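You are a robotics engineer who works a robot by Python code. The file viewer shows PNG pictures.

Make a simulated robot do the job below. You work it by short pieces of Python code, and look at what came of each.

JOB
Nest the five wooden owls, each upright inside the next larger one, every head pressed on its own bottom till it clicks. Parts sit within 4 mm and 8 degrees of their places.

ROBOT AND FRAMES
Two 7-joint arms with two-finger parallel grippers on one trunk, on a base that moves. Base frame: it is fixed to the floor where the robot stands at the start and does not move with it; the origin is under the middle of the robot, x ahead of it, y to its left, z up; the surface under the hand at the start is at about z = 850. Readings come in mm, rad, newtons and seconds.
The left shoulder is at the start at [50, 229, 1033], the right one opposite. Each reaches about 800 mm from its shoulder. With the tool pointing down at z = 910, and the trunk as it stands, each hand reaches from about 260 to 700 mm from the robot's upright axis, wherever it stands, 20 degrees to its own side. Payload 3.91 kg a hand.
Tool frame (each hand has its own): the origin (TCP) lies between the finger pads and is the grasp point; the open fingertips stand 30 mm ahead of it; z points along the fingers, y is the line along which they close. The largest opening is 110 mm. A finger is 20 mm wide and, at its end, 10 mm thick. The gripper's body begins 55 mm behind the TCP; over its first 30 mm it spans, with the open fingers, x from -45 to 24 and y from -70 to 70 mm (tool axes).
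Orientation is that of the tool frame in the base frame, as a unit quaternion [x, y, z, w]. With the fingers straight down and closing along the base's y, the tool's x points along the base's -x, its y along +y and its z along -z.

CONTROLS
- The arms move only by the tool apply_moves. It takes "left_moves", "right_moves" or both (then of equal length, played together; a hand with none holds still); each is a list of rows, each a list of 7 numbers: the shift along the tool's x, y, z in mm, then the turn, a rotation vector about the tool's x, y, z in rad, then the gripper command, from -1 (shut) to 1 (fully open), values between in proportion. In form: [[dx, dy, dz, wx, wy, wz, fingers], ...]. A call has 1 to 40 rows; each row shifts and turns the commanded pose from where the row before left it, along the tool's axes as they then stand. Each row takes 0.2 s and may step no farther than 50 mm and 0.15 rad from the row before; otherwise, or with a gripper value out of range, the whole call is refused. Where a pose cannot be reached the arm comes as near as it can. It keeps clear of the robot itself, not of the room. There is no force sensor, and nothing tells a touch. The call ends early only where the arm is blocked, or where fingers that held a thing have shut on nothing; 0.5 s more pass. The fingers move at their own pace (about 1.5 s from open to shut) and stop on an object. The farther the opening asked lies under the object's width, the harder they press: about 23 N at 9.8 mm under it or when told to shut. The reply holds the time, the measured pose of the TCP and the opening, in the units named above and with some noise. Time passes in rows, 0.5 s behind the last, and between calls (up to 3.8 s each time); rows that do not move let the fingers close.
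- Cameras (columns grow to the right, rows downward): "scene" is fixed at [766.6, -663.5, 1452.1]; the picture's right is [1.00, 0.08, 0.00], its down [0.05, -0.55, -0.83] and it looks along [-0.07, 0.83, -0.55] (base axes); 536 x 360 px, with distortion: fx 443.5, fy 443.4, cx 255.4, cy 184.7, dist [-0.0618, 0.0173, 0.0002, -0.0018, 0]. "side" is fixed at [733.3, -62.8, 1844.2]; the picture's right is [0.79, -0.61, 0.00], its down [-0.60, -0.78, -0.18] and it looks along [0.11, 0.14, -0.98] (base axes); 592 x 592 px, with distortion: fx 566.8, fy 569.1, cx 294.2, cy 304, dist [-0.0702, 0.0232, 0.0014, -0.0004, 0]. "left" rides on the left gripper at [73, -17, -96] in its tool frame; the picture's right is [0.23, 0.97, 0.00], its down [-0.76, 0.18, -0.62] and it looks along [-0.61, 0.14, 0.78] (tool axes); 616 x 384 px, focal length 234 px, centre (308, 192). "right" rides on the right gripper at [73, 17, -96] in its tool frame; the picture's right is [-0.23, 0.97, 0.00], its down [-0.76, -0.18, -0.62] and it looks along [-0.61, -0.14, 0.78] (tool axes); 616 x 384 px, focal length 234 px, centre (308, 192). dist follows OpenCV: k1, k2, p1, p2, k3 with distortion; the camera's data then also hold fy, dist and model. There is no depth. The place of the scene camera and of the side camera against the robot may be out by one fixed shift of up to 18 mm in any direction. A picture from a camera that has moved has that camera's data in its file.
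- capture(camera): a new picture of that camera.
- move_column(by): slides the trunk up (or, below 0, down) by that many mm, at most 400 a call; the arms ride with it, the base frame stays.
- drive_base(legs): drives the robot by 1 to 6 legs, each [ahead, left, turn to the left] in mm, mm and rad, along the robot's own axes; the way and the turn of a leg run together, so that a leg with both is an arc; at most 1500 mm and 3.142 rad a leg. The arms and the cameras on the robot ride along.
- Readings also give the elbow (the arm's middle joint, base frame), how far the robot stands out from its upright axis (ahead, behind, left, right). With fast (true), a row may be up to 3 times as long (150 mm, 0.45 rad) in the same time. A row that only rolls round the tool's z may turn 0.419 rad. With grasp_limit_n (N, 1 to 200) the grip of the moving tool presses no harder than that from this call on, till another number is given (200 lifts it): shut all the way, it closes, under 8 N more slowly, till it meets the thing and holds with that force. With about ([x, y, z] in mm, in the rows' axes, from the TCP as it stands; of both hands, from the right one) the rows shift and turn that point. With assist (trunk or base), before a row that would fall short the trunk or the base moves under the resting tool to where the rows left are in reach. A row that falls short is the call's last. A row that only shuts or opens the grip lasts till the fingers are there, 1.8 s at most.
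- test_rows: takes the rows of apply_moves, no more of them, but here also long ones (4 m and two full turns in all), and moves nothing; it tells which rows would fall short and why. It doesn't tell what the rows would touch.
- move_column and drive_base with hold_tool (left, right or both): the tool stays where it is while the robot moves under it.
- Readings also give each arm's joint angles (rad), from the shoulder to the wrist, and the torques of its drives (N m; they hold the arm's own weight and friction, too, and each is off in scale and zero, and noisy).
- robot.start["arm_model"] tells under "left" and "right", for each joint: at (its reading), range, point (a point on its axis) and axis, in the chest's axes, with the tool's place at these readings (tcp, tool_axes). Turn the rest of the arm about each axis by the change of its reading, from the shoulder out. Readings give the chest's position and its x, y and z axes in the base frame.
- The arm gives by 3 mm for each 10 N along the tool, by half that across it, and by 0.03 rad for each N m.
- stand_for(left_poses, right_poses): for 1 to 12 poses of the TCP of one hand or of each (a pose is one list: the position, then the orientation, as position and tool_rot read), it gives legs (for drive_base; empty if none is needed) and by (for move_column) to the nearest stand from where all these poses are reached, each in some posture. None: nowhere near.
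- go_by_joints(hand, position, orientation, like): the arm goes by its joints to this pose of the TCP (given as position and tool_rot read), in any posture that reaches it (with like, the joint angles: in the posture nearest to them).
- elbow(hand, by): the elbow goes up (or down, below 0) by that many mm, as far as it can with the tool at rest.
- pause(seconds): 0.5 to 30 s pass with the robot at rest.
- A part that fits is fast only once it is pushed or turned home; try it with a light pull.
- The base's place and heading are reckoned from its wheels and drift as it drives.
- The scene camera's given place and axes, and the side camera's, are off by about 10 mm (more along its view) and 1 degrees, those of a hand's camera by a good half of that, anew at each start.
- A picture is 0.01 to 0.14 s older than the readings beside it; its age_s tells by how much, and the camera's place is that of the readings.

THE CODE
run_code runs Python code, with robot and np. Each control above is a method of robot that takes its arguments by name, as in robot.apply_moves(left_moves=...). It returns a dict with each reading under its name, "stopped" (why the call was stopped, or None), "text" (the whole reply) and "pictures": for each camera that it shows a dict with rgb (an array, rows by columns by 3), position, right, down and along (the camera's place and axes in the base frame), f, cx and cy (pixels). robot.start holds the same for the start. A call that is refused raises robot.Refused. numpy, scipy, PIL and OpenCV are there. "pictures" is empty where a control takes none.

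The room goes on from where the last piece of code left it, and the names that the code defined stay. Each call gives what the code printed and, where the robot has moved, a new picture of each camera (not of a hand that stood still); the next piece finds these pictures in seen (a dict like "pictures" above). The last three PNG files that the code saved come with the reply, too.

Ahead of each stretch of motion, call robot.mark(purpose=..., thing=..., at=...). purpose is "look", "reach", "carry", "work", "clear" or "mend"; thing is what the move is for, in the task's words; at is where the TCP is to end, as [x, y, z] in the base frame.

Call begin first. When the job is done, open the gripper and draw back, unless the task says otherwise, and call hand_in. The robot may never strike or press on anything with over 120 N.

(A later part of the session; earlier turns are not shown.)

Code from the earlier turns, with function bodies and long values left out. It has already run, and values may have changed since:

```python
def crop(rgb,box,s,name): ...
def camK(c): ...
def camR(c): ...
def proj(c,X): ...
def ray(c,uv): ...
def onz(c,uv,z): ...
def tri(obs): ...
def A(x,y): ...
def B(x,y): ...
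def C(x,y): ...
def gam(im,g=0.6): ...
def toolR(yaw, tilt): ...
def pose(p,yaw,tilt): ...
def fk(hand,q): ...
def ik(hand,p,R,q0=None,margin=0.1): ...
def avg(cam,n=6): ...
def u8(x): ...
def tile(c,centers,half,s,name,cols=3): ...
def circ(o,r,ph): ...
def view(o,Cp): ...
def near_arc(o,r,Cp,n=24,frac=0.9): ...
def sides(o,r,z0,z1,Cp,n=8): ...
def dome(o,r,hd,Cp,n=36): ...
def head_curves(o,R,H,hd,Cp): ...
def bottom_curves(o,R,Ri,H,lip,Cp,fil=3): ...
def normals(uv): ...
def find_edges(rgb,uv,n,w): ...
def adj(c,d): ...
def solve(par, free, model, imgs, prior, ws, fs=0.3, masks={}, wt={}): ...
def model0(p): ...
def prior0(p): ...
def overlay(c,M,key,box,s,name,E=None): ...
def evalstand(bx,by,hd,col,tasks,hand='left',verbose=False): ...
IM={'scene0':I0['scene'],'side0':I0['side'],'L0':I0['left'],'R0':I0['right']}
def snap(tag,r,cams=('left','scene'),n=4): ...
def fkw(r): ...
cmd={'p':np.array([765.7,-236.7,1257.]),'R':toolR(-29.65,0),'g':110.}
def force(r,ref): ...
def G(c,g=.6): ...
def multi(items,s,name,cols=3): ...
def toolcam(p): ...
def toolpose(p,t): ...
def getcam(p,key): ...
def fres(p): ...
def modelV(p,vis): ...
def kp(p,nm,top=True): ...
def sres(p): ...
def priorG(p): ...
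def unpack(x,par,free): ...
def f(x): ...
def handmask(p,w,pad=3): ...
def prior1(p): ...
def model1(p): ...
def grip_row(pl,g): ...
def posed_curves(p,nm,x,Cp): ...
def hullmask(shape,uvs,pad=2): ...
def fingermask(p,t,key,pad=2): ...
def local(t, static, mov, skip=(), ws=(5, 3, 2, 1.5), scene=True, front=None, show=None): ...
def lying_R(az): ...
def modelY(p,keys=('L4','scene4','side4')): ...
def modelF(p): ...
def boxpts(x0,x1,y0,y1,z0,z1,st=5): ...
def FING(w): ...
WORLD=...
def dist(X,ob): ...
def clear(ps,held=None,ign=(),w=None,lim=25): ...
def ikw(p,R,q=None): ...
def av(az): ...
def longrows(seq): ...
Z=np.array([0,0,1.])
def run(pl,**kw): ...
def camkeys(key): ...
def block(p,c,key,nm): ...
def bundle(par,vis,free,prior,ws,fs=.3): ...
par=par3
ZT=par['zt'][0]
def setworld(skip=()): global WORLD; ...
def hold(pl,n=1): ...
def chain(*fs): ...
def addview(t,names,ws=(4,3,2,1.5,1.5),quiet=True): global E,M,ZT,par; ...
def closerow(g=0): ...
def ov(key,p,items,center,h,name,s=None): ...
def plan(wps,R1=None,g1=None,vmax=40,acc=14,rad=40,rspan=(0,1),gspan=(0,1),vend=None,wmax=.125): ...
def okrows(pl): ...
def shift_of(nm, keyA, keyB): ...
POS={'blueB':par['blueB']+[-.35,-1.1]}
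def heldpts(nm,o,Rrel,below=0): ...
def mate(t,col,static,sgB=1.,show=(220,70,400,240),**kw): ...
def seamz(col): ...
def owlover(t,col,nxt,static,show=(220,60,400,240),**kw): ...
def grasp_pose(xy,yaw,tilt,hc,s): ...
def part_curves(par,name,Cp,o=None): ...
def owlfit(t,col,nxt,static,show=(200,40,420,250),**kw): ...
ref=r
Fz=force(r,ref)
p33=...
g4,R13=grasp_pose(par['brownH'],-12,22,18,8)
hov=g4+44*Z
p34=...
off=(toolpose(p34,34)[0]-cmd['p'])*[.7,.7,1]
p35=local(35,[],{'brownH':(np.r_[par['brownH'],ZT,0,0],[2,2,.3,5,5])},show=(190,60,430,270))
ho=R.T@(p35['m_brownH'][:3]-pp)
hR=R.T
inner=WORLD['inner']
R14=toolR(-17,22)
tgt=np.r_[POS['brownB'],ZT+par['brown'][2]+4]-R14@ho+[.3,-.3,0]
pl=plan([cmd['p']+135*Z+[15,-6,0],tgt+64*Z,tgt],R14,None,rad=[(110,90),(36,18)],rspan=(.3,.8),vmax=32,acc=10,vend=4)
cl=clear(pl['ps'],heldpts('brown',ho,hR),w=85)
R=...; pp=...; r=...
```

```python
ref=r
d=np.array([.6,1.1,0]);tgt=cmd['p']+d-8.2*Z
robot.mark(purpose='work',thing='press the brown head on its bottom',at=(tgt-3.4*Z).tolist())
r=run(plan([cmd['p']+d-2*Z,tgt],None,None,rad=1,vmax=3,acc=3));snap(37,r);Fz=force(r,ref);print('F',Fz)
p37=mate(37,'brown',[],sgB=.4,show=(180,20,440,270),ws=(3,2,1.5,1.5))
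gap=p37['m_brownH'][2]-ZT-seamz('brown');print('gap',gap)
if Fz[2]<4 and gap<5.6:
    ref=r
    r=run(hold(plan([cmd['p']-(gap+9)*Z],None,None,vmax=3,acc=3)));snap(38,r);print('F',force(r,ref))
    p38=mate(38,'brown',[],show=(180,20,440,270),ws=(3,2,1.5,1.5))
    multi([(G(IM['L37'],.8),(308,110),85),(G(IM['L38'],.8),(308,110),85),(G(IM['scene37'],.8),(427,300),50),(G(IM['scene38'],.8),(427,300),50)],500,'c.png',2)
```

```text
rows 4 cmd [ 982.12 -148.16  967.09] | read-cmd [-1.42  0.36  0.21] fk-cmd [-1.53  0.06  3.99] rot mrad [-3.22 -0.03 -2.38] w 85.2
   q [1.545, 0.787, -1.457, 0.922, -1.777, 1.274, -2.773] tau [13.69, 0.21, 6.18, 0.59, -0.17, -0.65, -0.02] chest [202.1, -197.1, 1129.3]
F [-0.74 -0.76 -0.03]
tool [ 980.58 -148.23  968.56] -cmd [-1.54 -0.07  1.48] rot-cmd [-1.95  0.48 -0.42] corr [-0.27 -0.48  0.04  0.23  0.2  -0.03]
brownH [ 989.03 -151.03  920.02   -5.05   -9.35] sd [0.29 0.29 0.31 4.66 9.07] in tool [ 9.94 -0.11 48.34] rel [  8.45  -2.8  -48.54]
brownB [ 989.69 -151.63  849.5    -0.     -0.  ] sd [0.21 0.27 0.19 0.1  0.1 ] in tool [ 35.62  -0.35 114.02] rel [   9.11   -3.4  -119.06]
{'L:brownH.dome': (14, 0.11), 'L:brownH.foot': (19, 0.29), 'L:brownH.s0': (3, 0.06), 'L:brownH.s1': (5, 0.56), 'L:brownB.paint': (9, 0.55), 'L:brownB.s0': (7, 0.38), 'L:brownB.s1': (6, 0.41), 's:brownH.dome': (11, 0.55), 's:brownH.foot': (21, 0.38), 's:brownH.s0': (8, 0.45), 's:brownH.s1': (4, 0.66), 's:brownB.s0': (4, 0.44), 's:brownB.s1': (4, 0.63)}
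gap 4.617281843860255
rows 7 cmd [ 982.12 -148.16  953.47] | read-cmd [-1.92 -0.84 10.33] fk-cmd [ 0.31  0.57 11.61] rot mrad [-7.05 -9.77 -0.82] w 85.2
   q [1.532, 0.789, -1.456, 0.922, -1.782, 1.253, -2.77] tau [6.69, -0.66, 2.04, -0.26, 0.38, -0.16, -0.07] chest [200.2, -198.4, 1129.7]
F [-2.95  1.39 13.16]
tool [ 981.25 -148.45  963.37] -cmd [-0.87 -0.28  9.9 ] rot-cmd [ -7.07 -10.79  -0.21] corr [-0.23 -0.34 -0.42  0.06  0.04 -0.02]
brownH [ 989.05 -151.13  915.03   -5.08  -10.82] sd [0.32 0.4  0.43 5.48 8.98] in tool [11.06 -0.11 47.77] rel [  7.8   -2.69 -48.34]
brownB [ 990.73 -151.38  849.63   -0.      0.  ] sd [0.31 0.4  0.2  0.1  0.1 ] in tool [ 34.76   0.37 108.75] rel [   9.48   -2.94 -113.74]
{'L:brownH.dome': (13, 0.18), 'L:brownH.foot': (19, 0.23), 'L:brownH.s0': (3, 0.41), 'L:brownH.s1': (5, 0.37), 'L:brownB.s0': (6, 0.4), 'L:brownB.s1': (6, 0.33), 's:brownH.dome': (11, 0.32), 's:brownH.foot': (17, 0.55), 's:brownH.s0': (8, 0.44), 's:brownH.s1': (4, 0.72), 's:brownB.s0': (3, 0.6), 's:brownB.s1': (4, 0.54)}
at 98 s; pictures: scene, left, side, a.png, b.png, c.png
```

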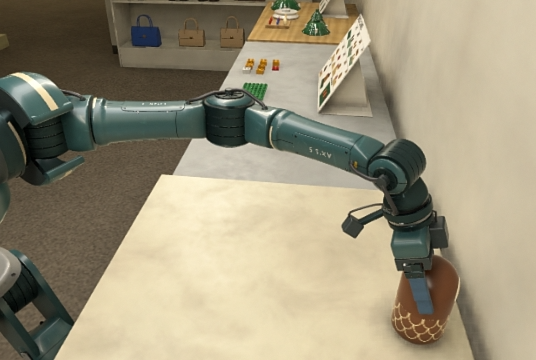

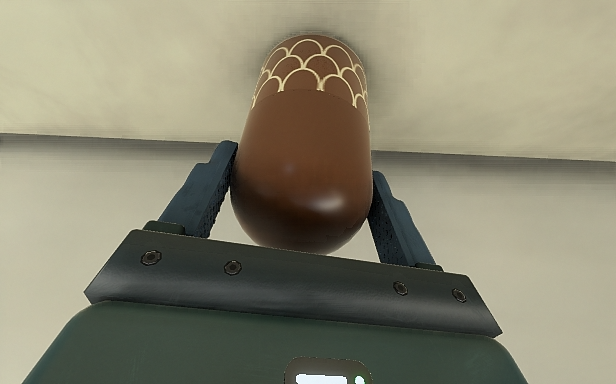

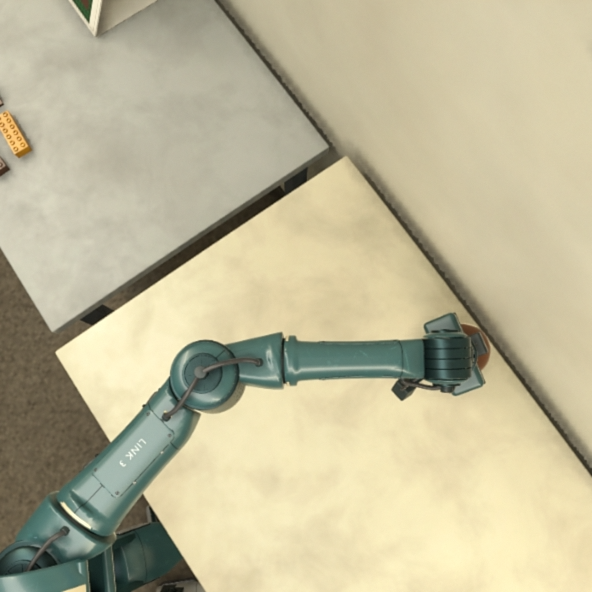

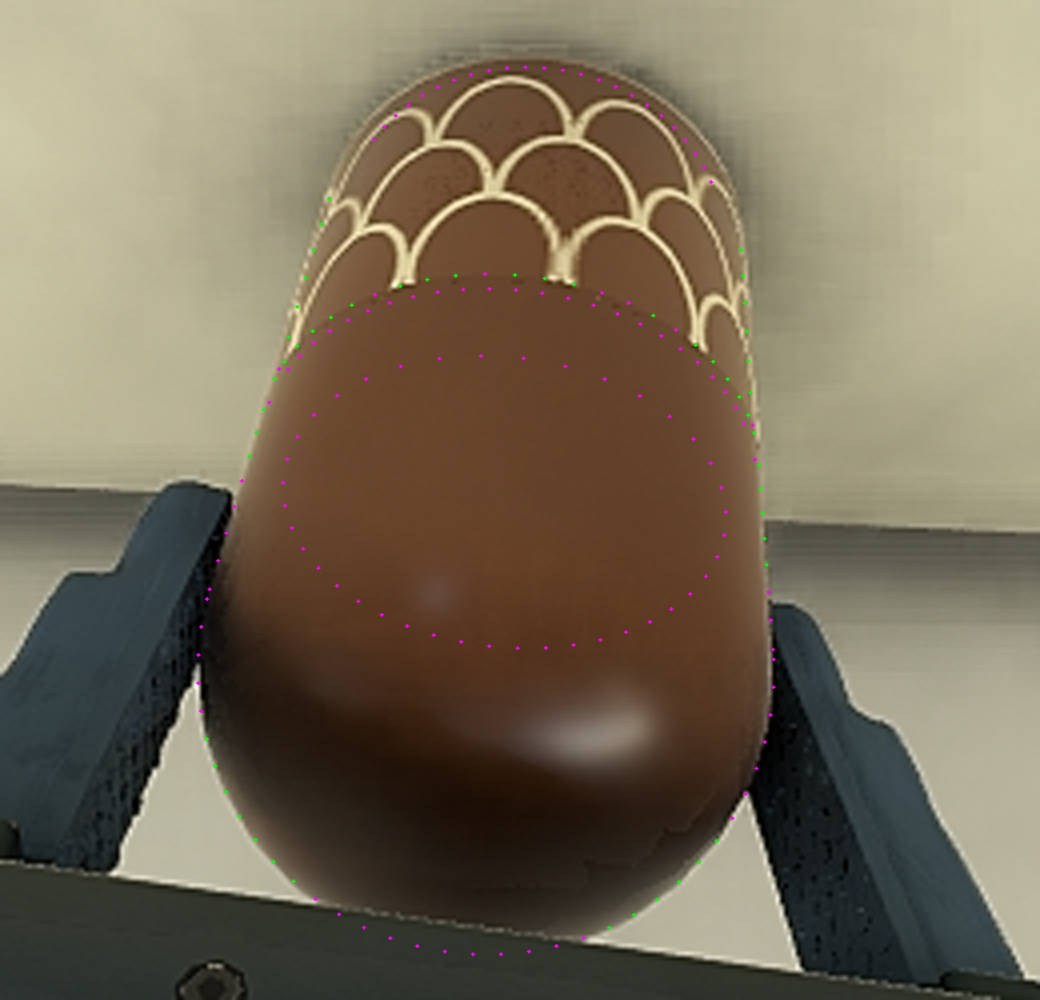

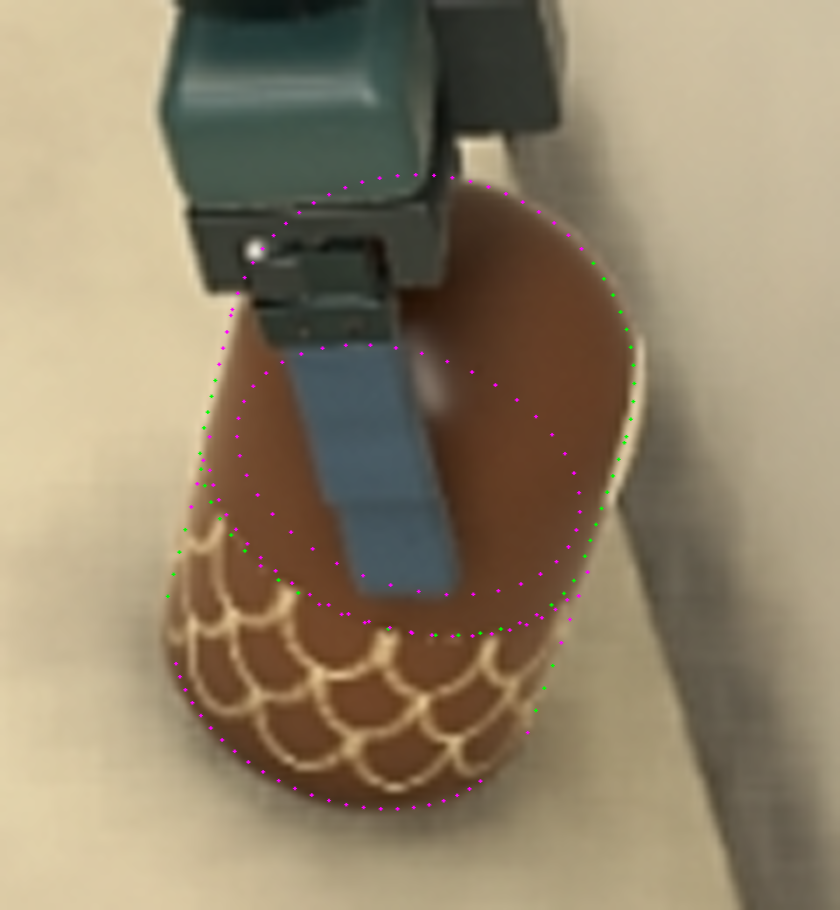

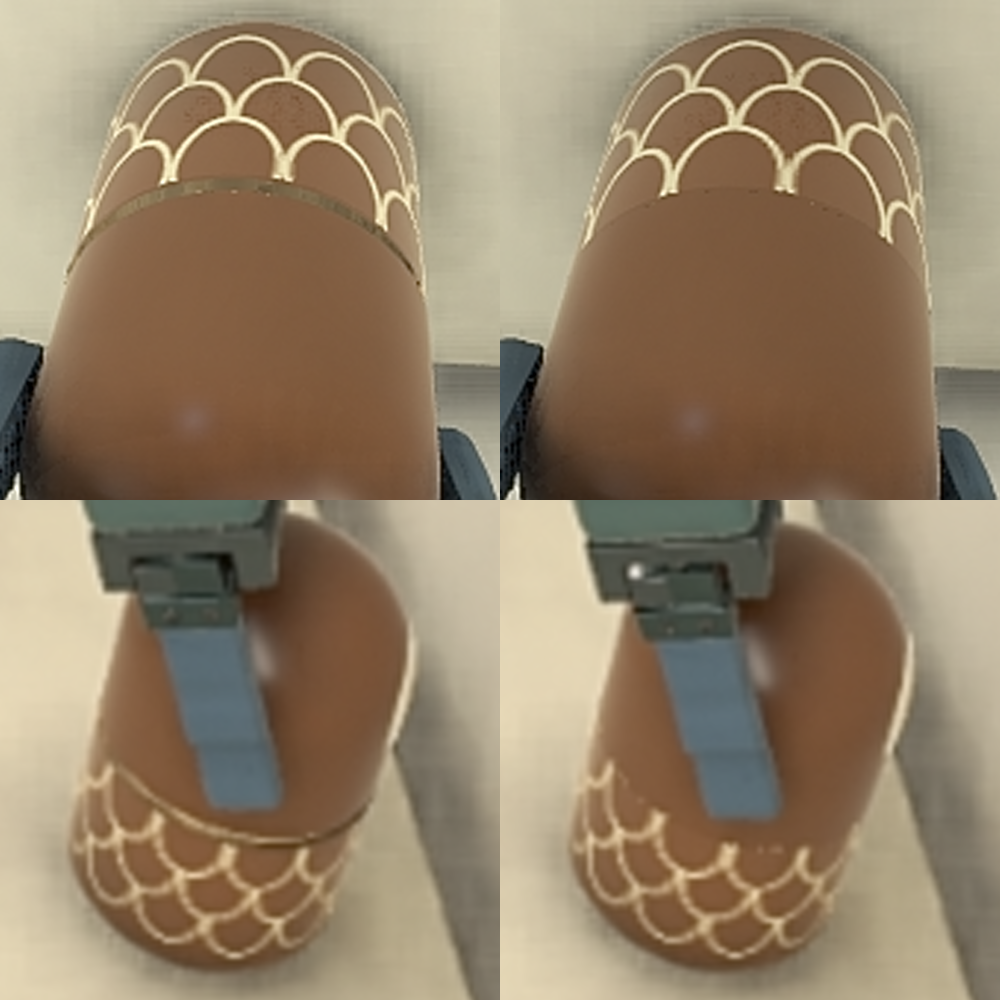

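```python
tgt=cmd['p']+[0,0,18]
robot.mark(purpose='work',thing='light pull on the brown head',at=tgt.tolist())
r=run(plan([tgt],None,None,vmax=6,acc=4));snap(39,r);print('F',force(r,ref))
pp,R=toolpose(p38,38);fo=R.T@(np.r_[POS['brownB'],ZT]-pp);hR=R.T
p39=owlfit(39,'brown',None,[],show=(180,20,440,270))
multi([(G(IM['L38'],.8),(308,110),85),(G(IM['L39'],.8),(308,110),85),(G(IM['scene38'],.8),(427,300),52),(G(IM['scene39'],.8),(427,300),52)],500,'c.png',2)
```

```text
rows 5 cmd [ 982.12 -148.16  971.47] | read-cmd [ 0.08 -0.04 -0.67] fk-cmd [-0.18  1.29  2.03] rot mrad [-1.37  1.68 -0.11] w 85.2
   q [1.55, 0.782, -1.456, 0.909, -1.777, 1.281, -2.78] tau [16.2, 0.13, 7.8, 0.54, -0.29, -0.86, -0.06] chest [202.1, -197.5, 1128.8]
F [-0.32  0.15 -4.32]
tool [ 981.7  -147.81  971.05] -cmd [-0.42  0.35 -0.42] rot-cmd [-1.77  1.88  0.27] corr [-0.45 -0.08 -0.25  0.02  0.33 -0.01]
brownO [ 990.63 -150.48  856.74   -0.04   -7.88] sd [0.45 0.5  0.46 2.42 4.67] in tool [ 34.04   0.31 109.52] rel [   8.93   -2.67 -114.31]
{'L:brownO.dome': (14, 0.16), 'L:brownO.s0': (17, 0.23), 'L:brownO.s1': (20, 0.28), 's:brownO.dome': (11, 0.35), 's:brownO.s0': (24, 0.4), 's:brownO.s1': (17, 0.82)}
at 99 s; pictures: scene, left, side, a.png, b.png, c.png
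```

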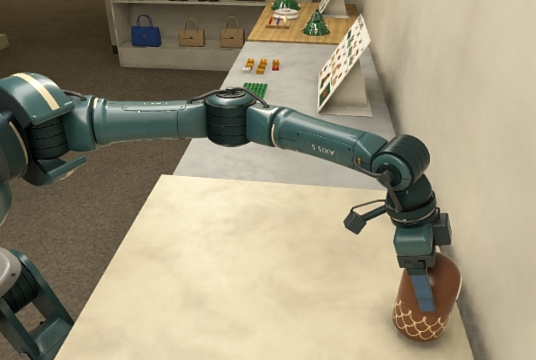

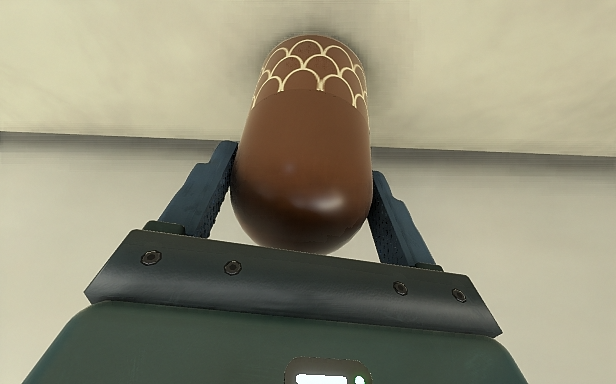

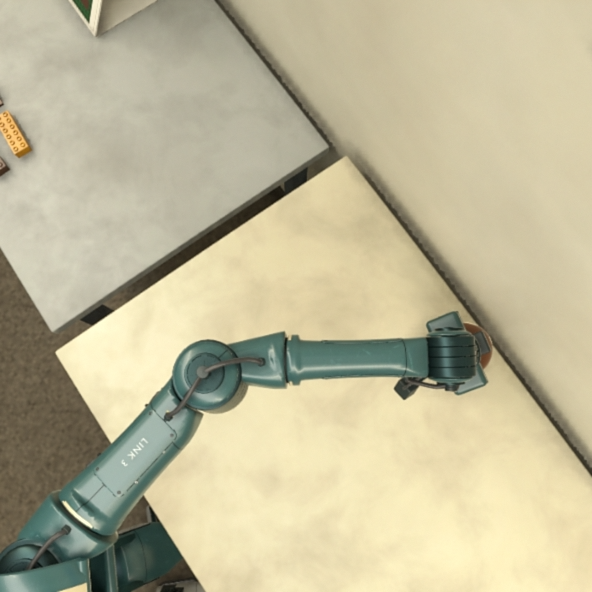

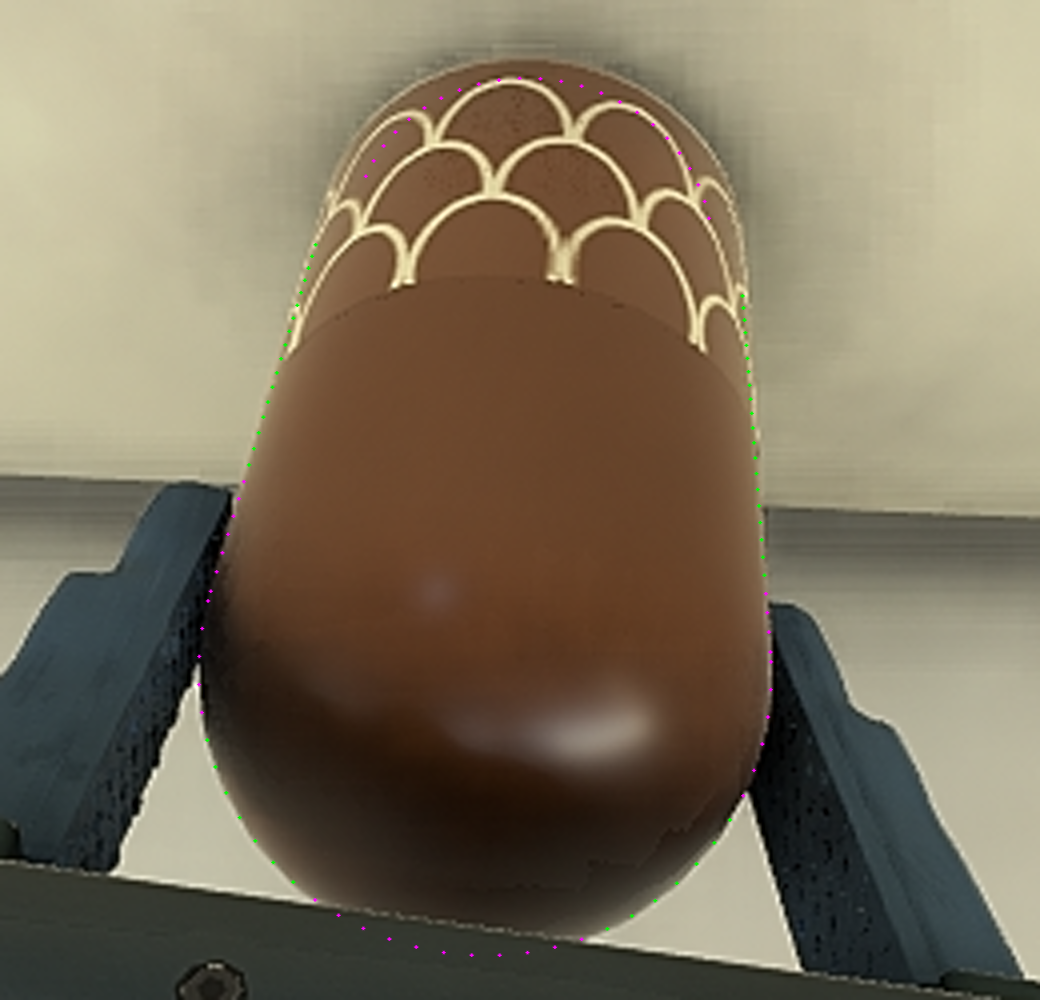

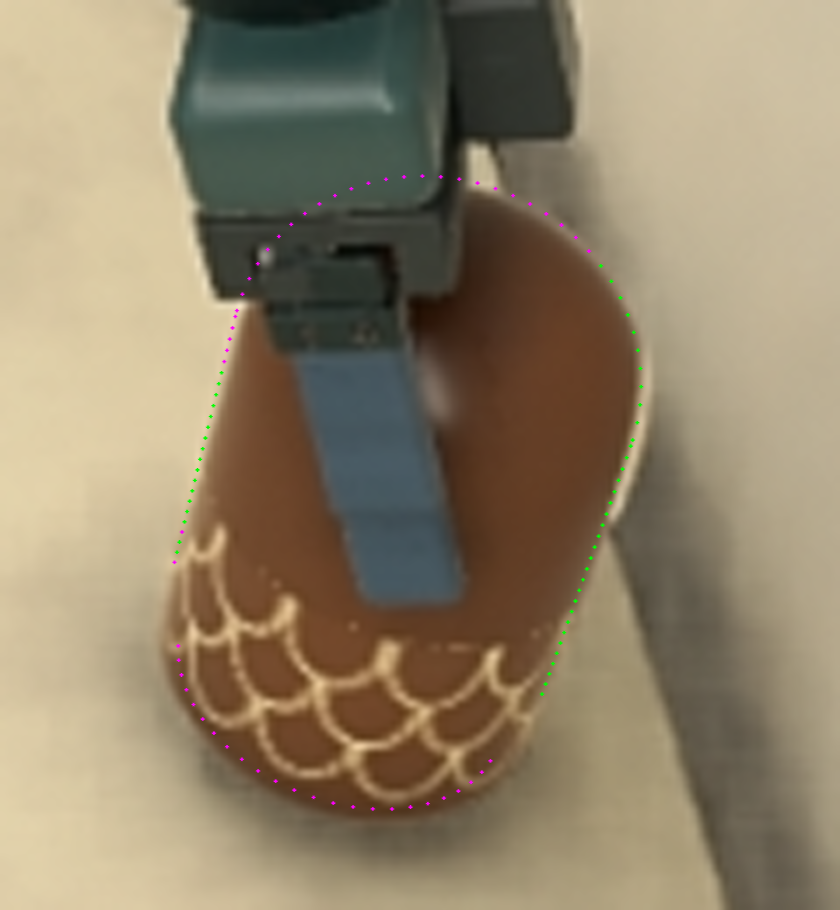

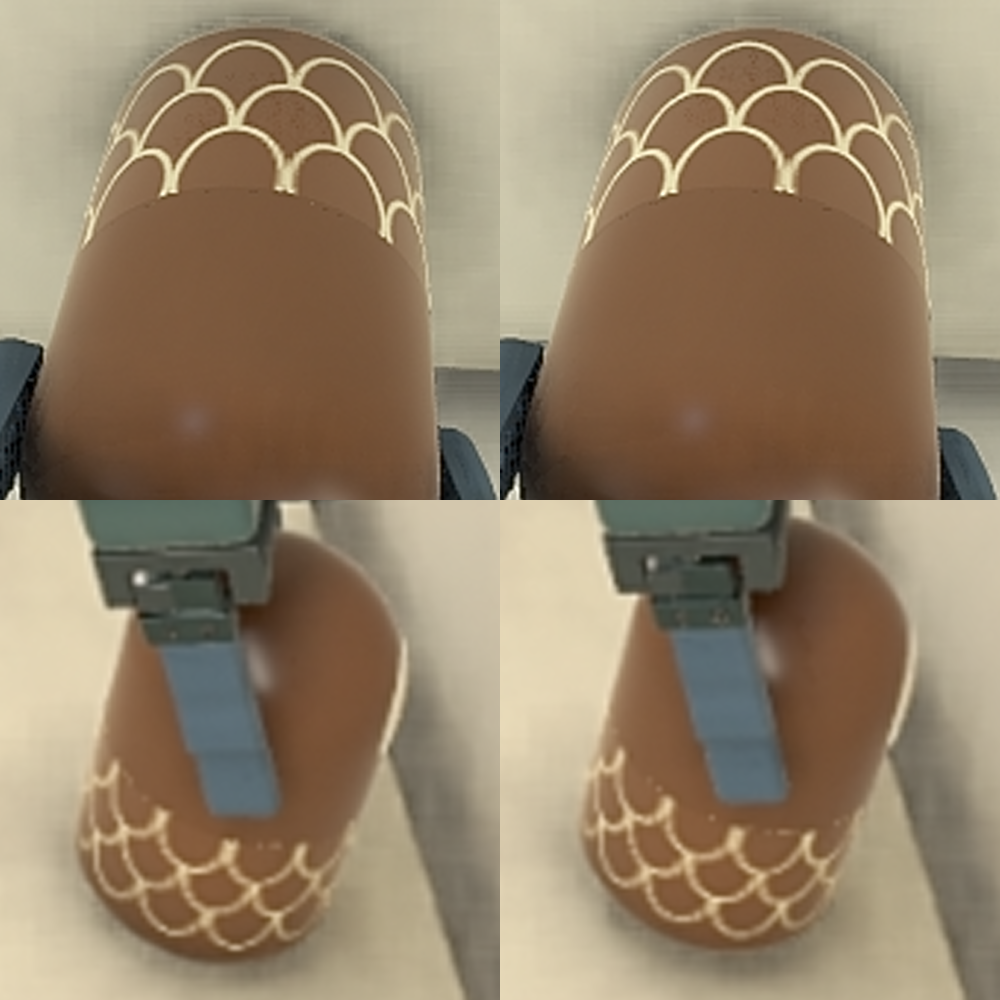

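```python
tgt=cmd['p']-9.3*Z
robot.mark(purpose='carry',thing='nested owls back onto the table',at=tgt.tolist())
r=run(plan([tgt],None,None,vmax=3.5,acc=3,vend=2));print('F',force(r,ref))
WORLD={'owl':(POS['brownB'],42.6,145.5,True)}
end=cmd['p']+115*Z-140*av(-17)
pl=chain(lambda:closerow(110),lambda:plan([cmd['p']-75*cmd['R'][:,2],end],None,None,rad=50,vmax=30,acc=10))
cl=clear(pl['ps']);print(cl)
if okrows(pl) and min(cl.values())>5:
    robot.mark(purpose='clear',thing='nested owls',at=end.tolist())
    r=run(pl);snap(40,r,('left','scene','side'))
    p40=local(40,[],{'brownO':(np.r_[POS['brownB'],ZT,0,0],[3,3,3,30,30])},show=(180,0,440,270))
    multi([(G(IM['L40'],.8),(308,120),100),(G(IM['scene40'],.8),(427,300),55),(G(IM['side40'],.8),(458,352),45)],450,'c.png',3)
```

```text
rows 5 cmd [ 982.12 -148.16  962.17] | read-cmd [ 0.08 -0.54  3.43] fk-cmd [-0.45  0.42  5.66] rot mrad [-4.55 -3.8   1.62] w 85.2
   q [1.538, 0.787, -1.456, 0.92, -1.78, 1.264, -2.772] tau [13.8, -0.08, 7.19, 0.54, 0.11, -0.63, -0.11] chest [201.8, -197.5, 1128.9]
F [ 0.16  0.49 -0.69]
{'fing-owl': 11.3}
11 every row is in reach
rows 11 cmd [ 848.24 -107.23 1077.17] | read-cmd [-0.94  0.63 -0.57] fk-cmd [-0.8   0.39  3.18] rot mrad [2.52 1.1  0.64] w 109.9
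   q [1.724, 1.159, -1.377, 1.648, -1.733, 1.607, -2.456] tau [9.71, -1.69, 7.64, -1.12, -0.14, -0.44, -0.07] chest [201.1, -198.5, 1129.4]
tool [ 846.67 -106.39 1077.02] -cmd [-1.57  0.84 -0.15] rot-cmd [2.68 2.17 0.7 ] corr [-1.11  0.31 -0.73  0.54  1.63 -0.03]
brownO [ 991.17 -150.75  848.39   -4.34   -5.07] sd [0.56 0.64 0.44 4.43 5.9 ] in tool [-55.27  -0.72 268.45] rel [ 144.5   -44.36 -228.63]
{'L:brownO.dome': (36, 0.09), 'L:brownO.s0': (24, 0.32), 'L:brownO.s1': (24, 0.52), 's:brownO.dome': (36, 0.24), 's:brownO.s0': (23, 0.65), 's:brownO.s1': (24, 0.25)}
at 104 s; pictures: scene, left, side, a.png, b.png, c.png
```

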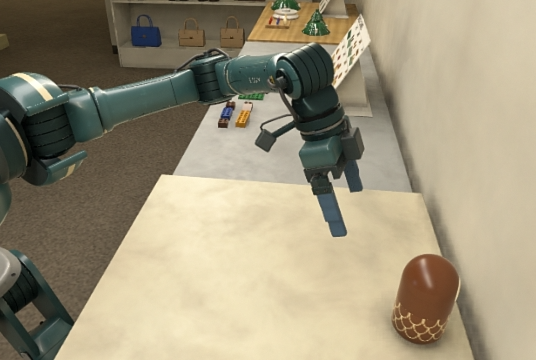

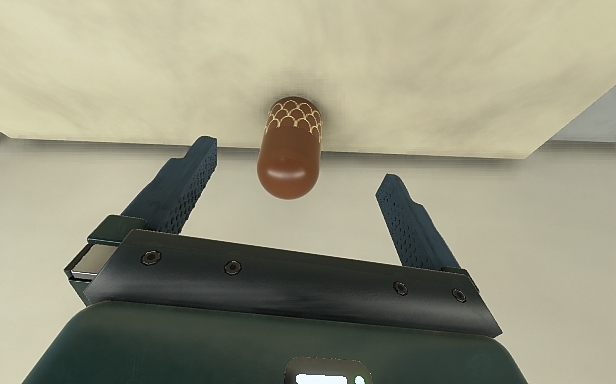

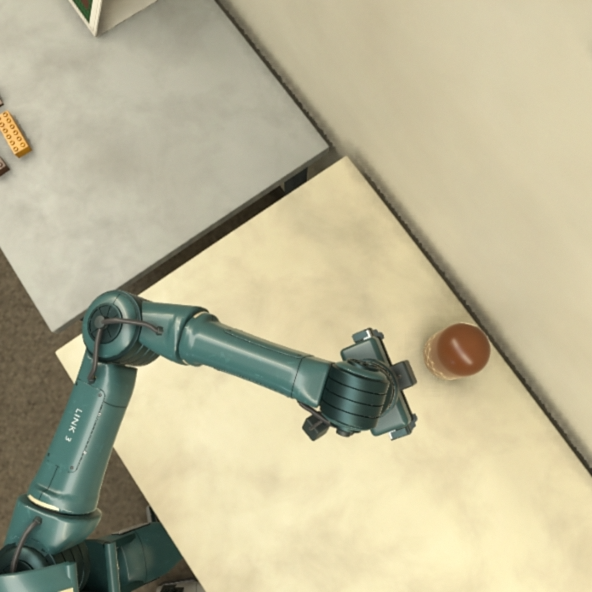

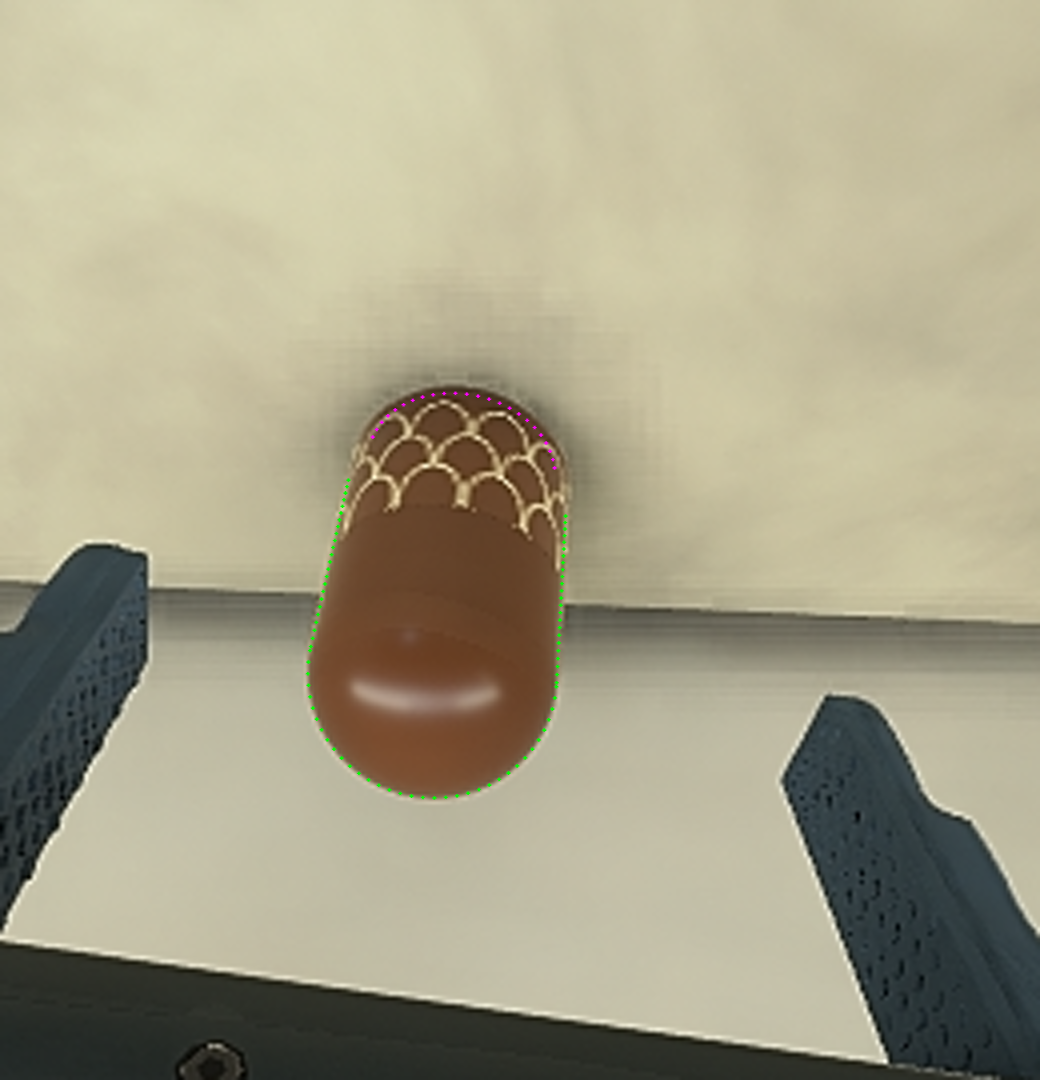

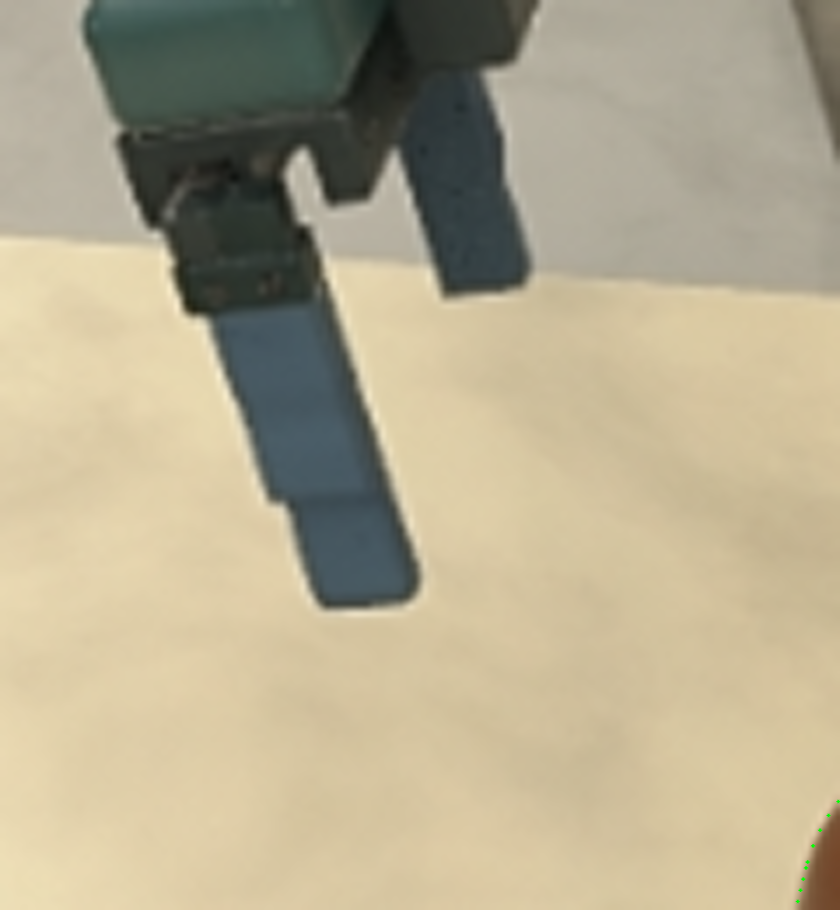

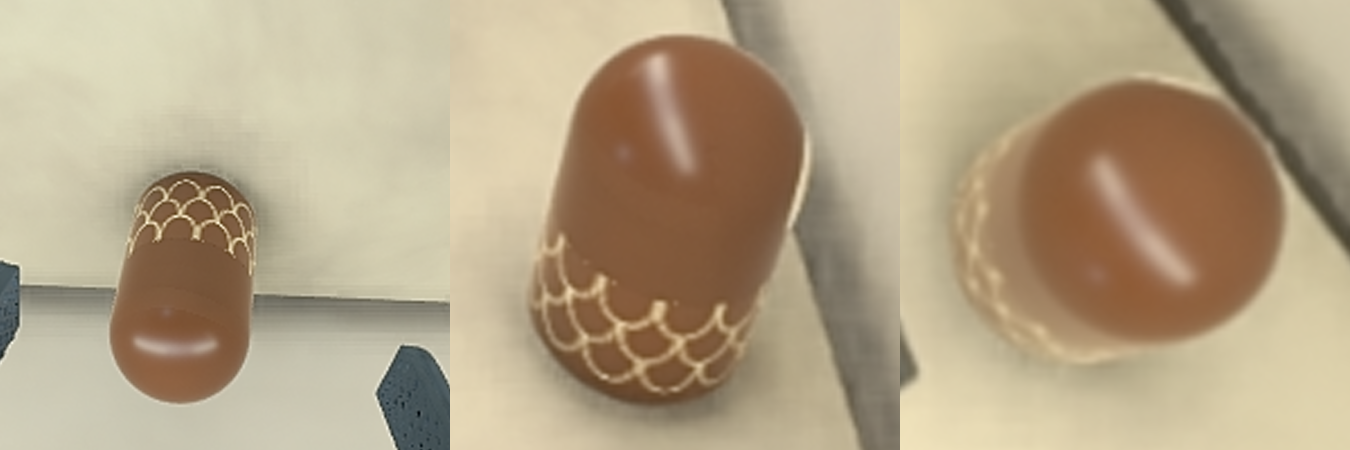

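Request:
hand_in()

```text
Handed in.
```

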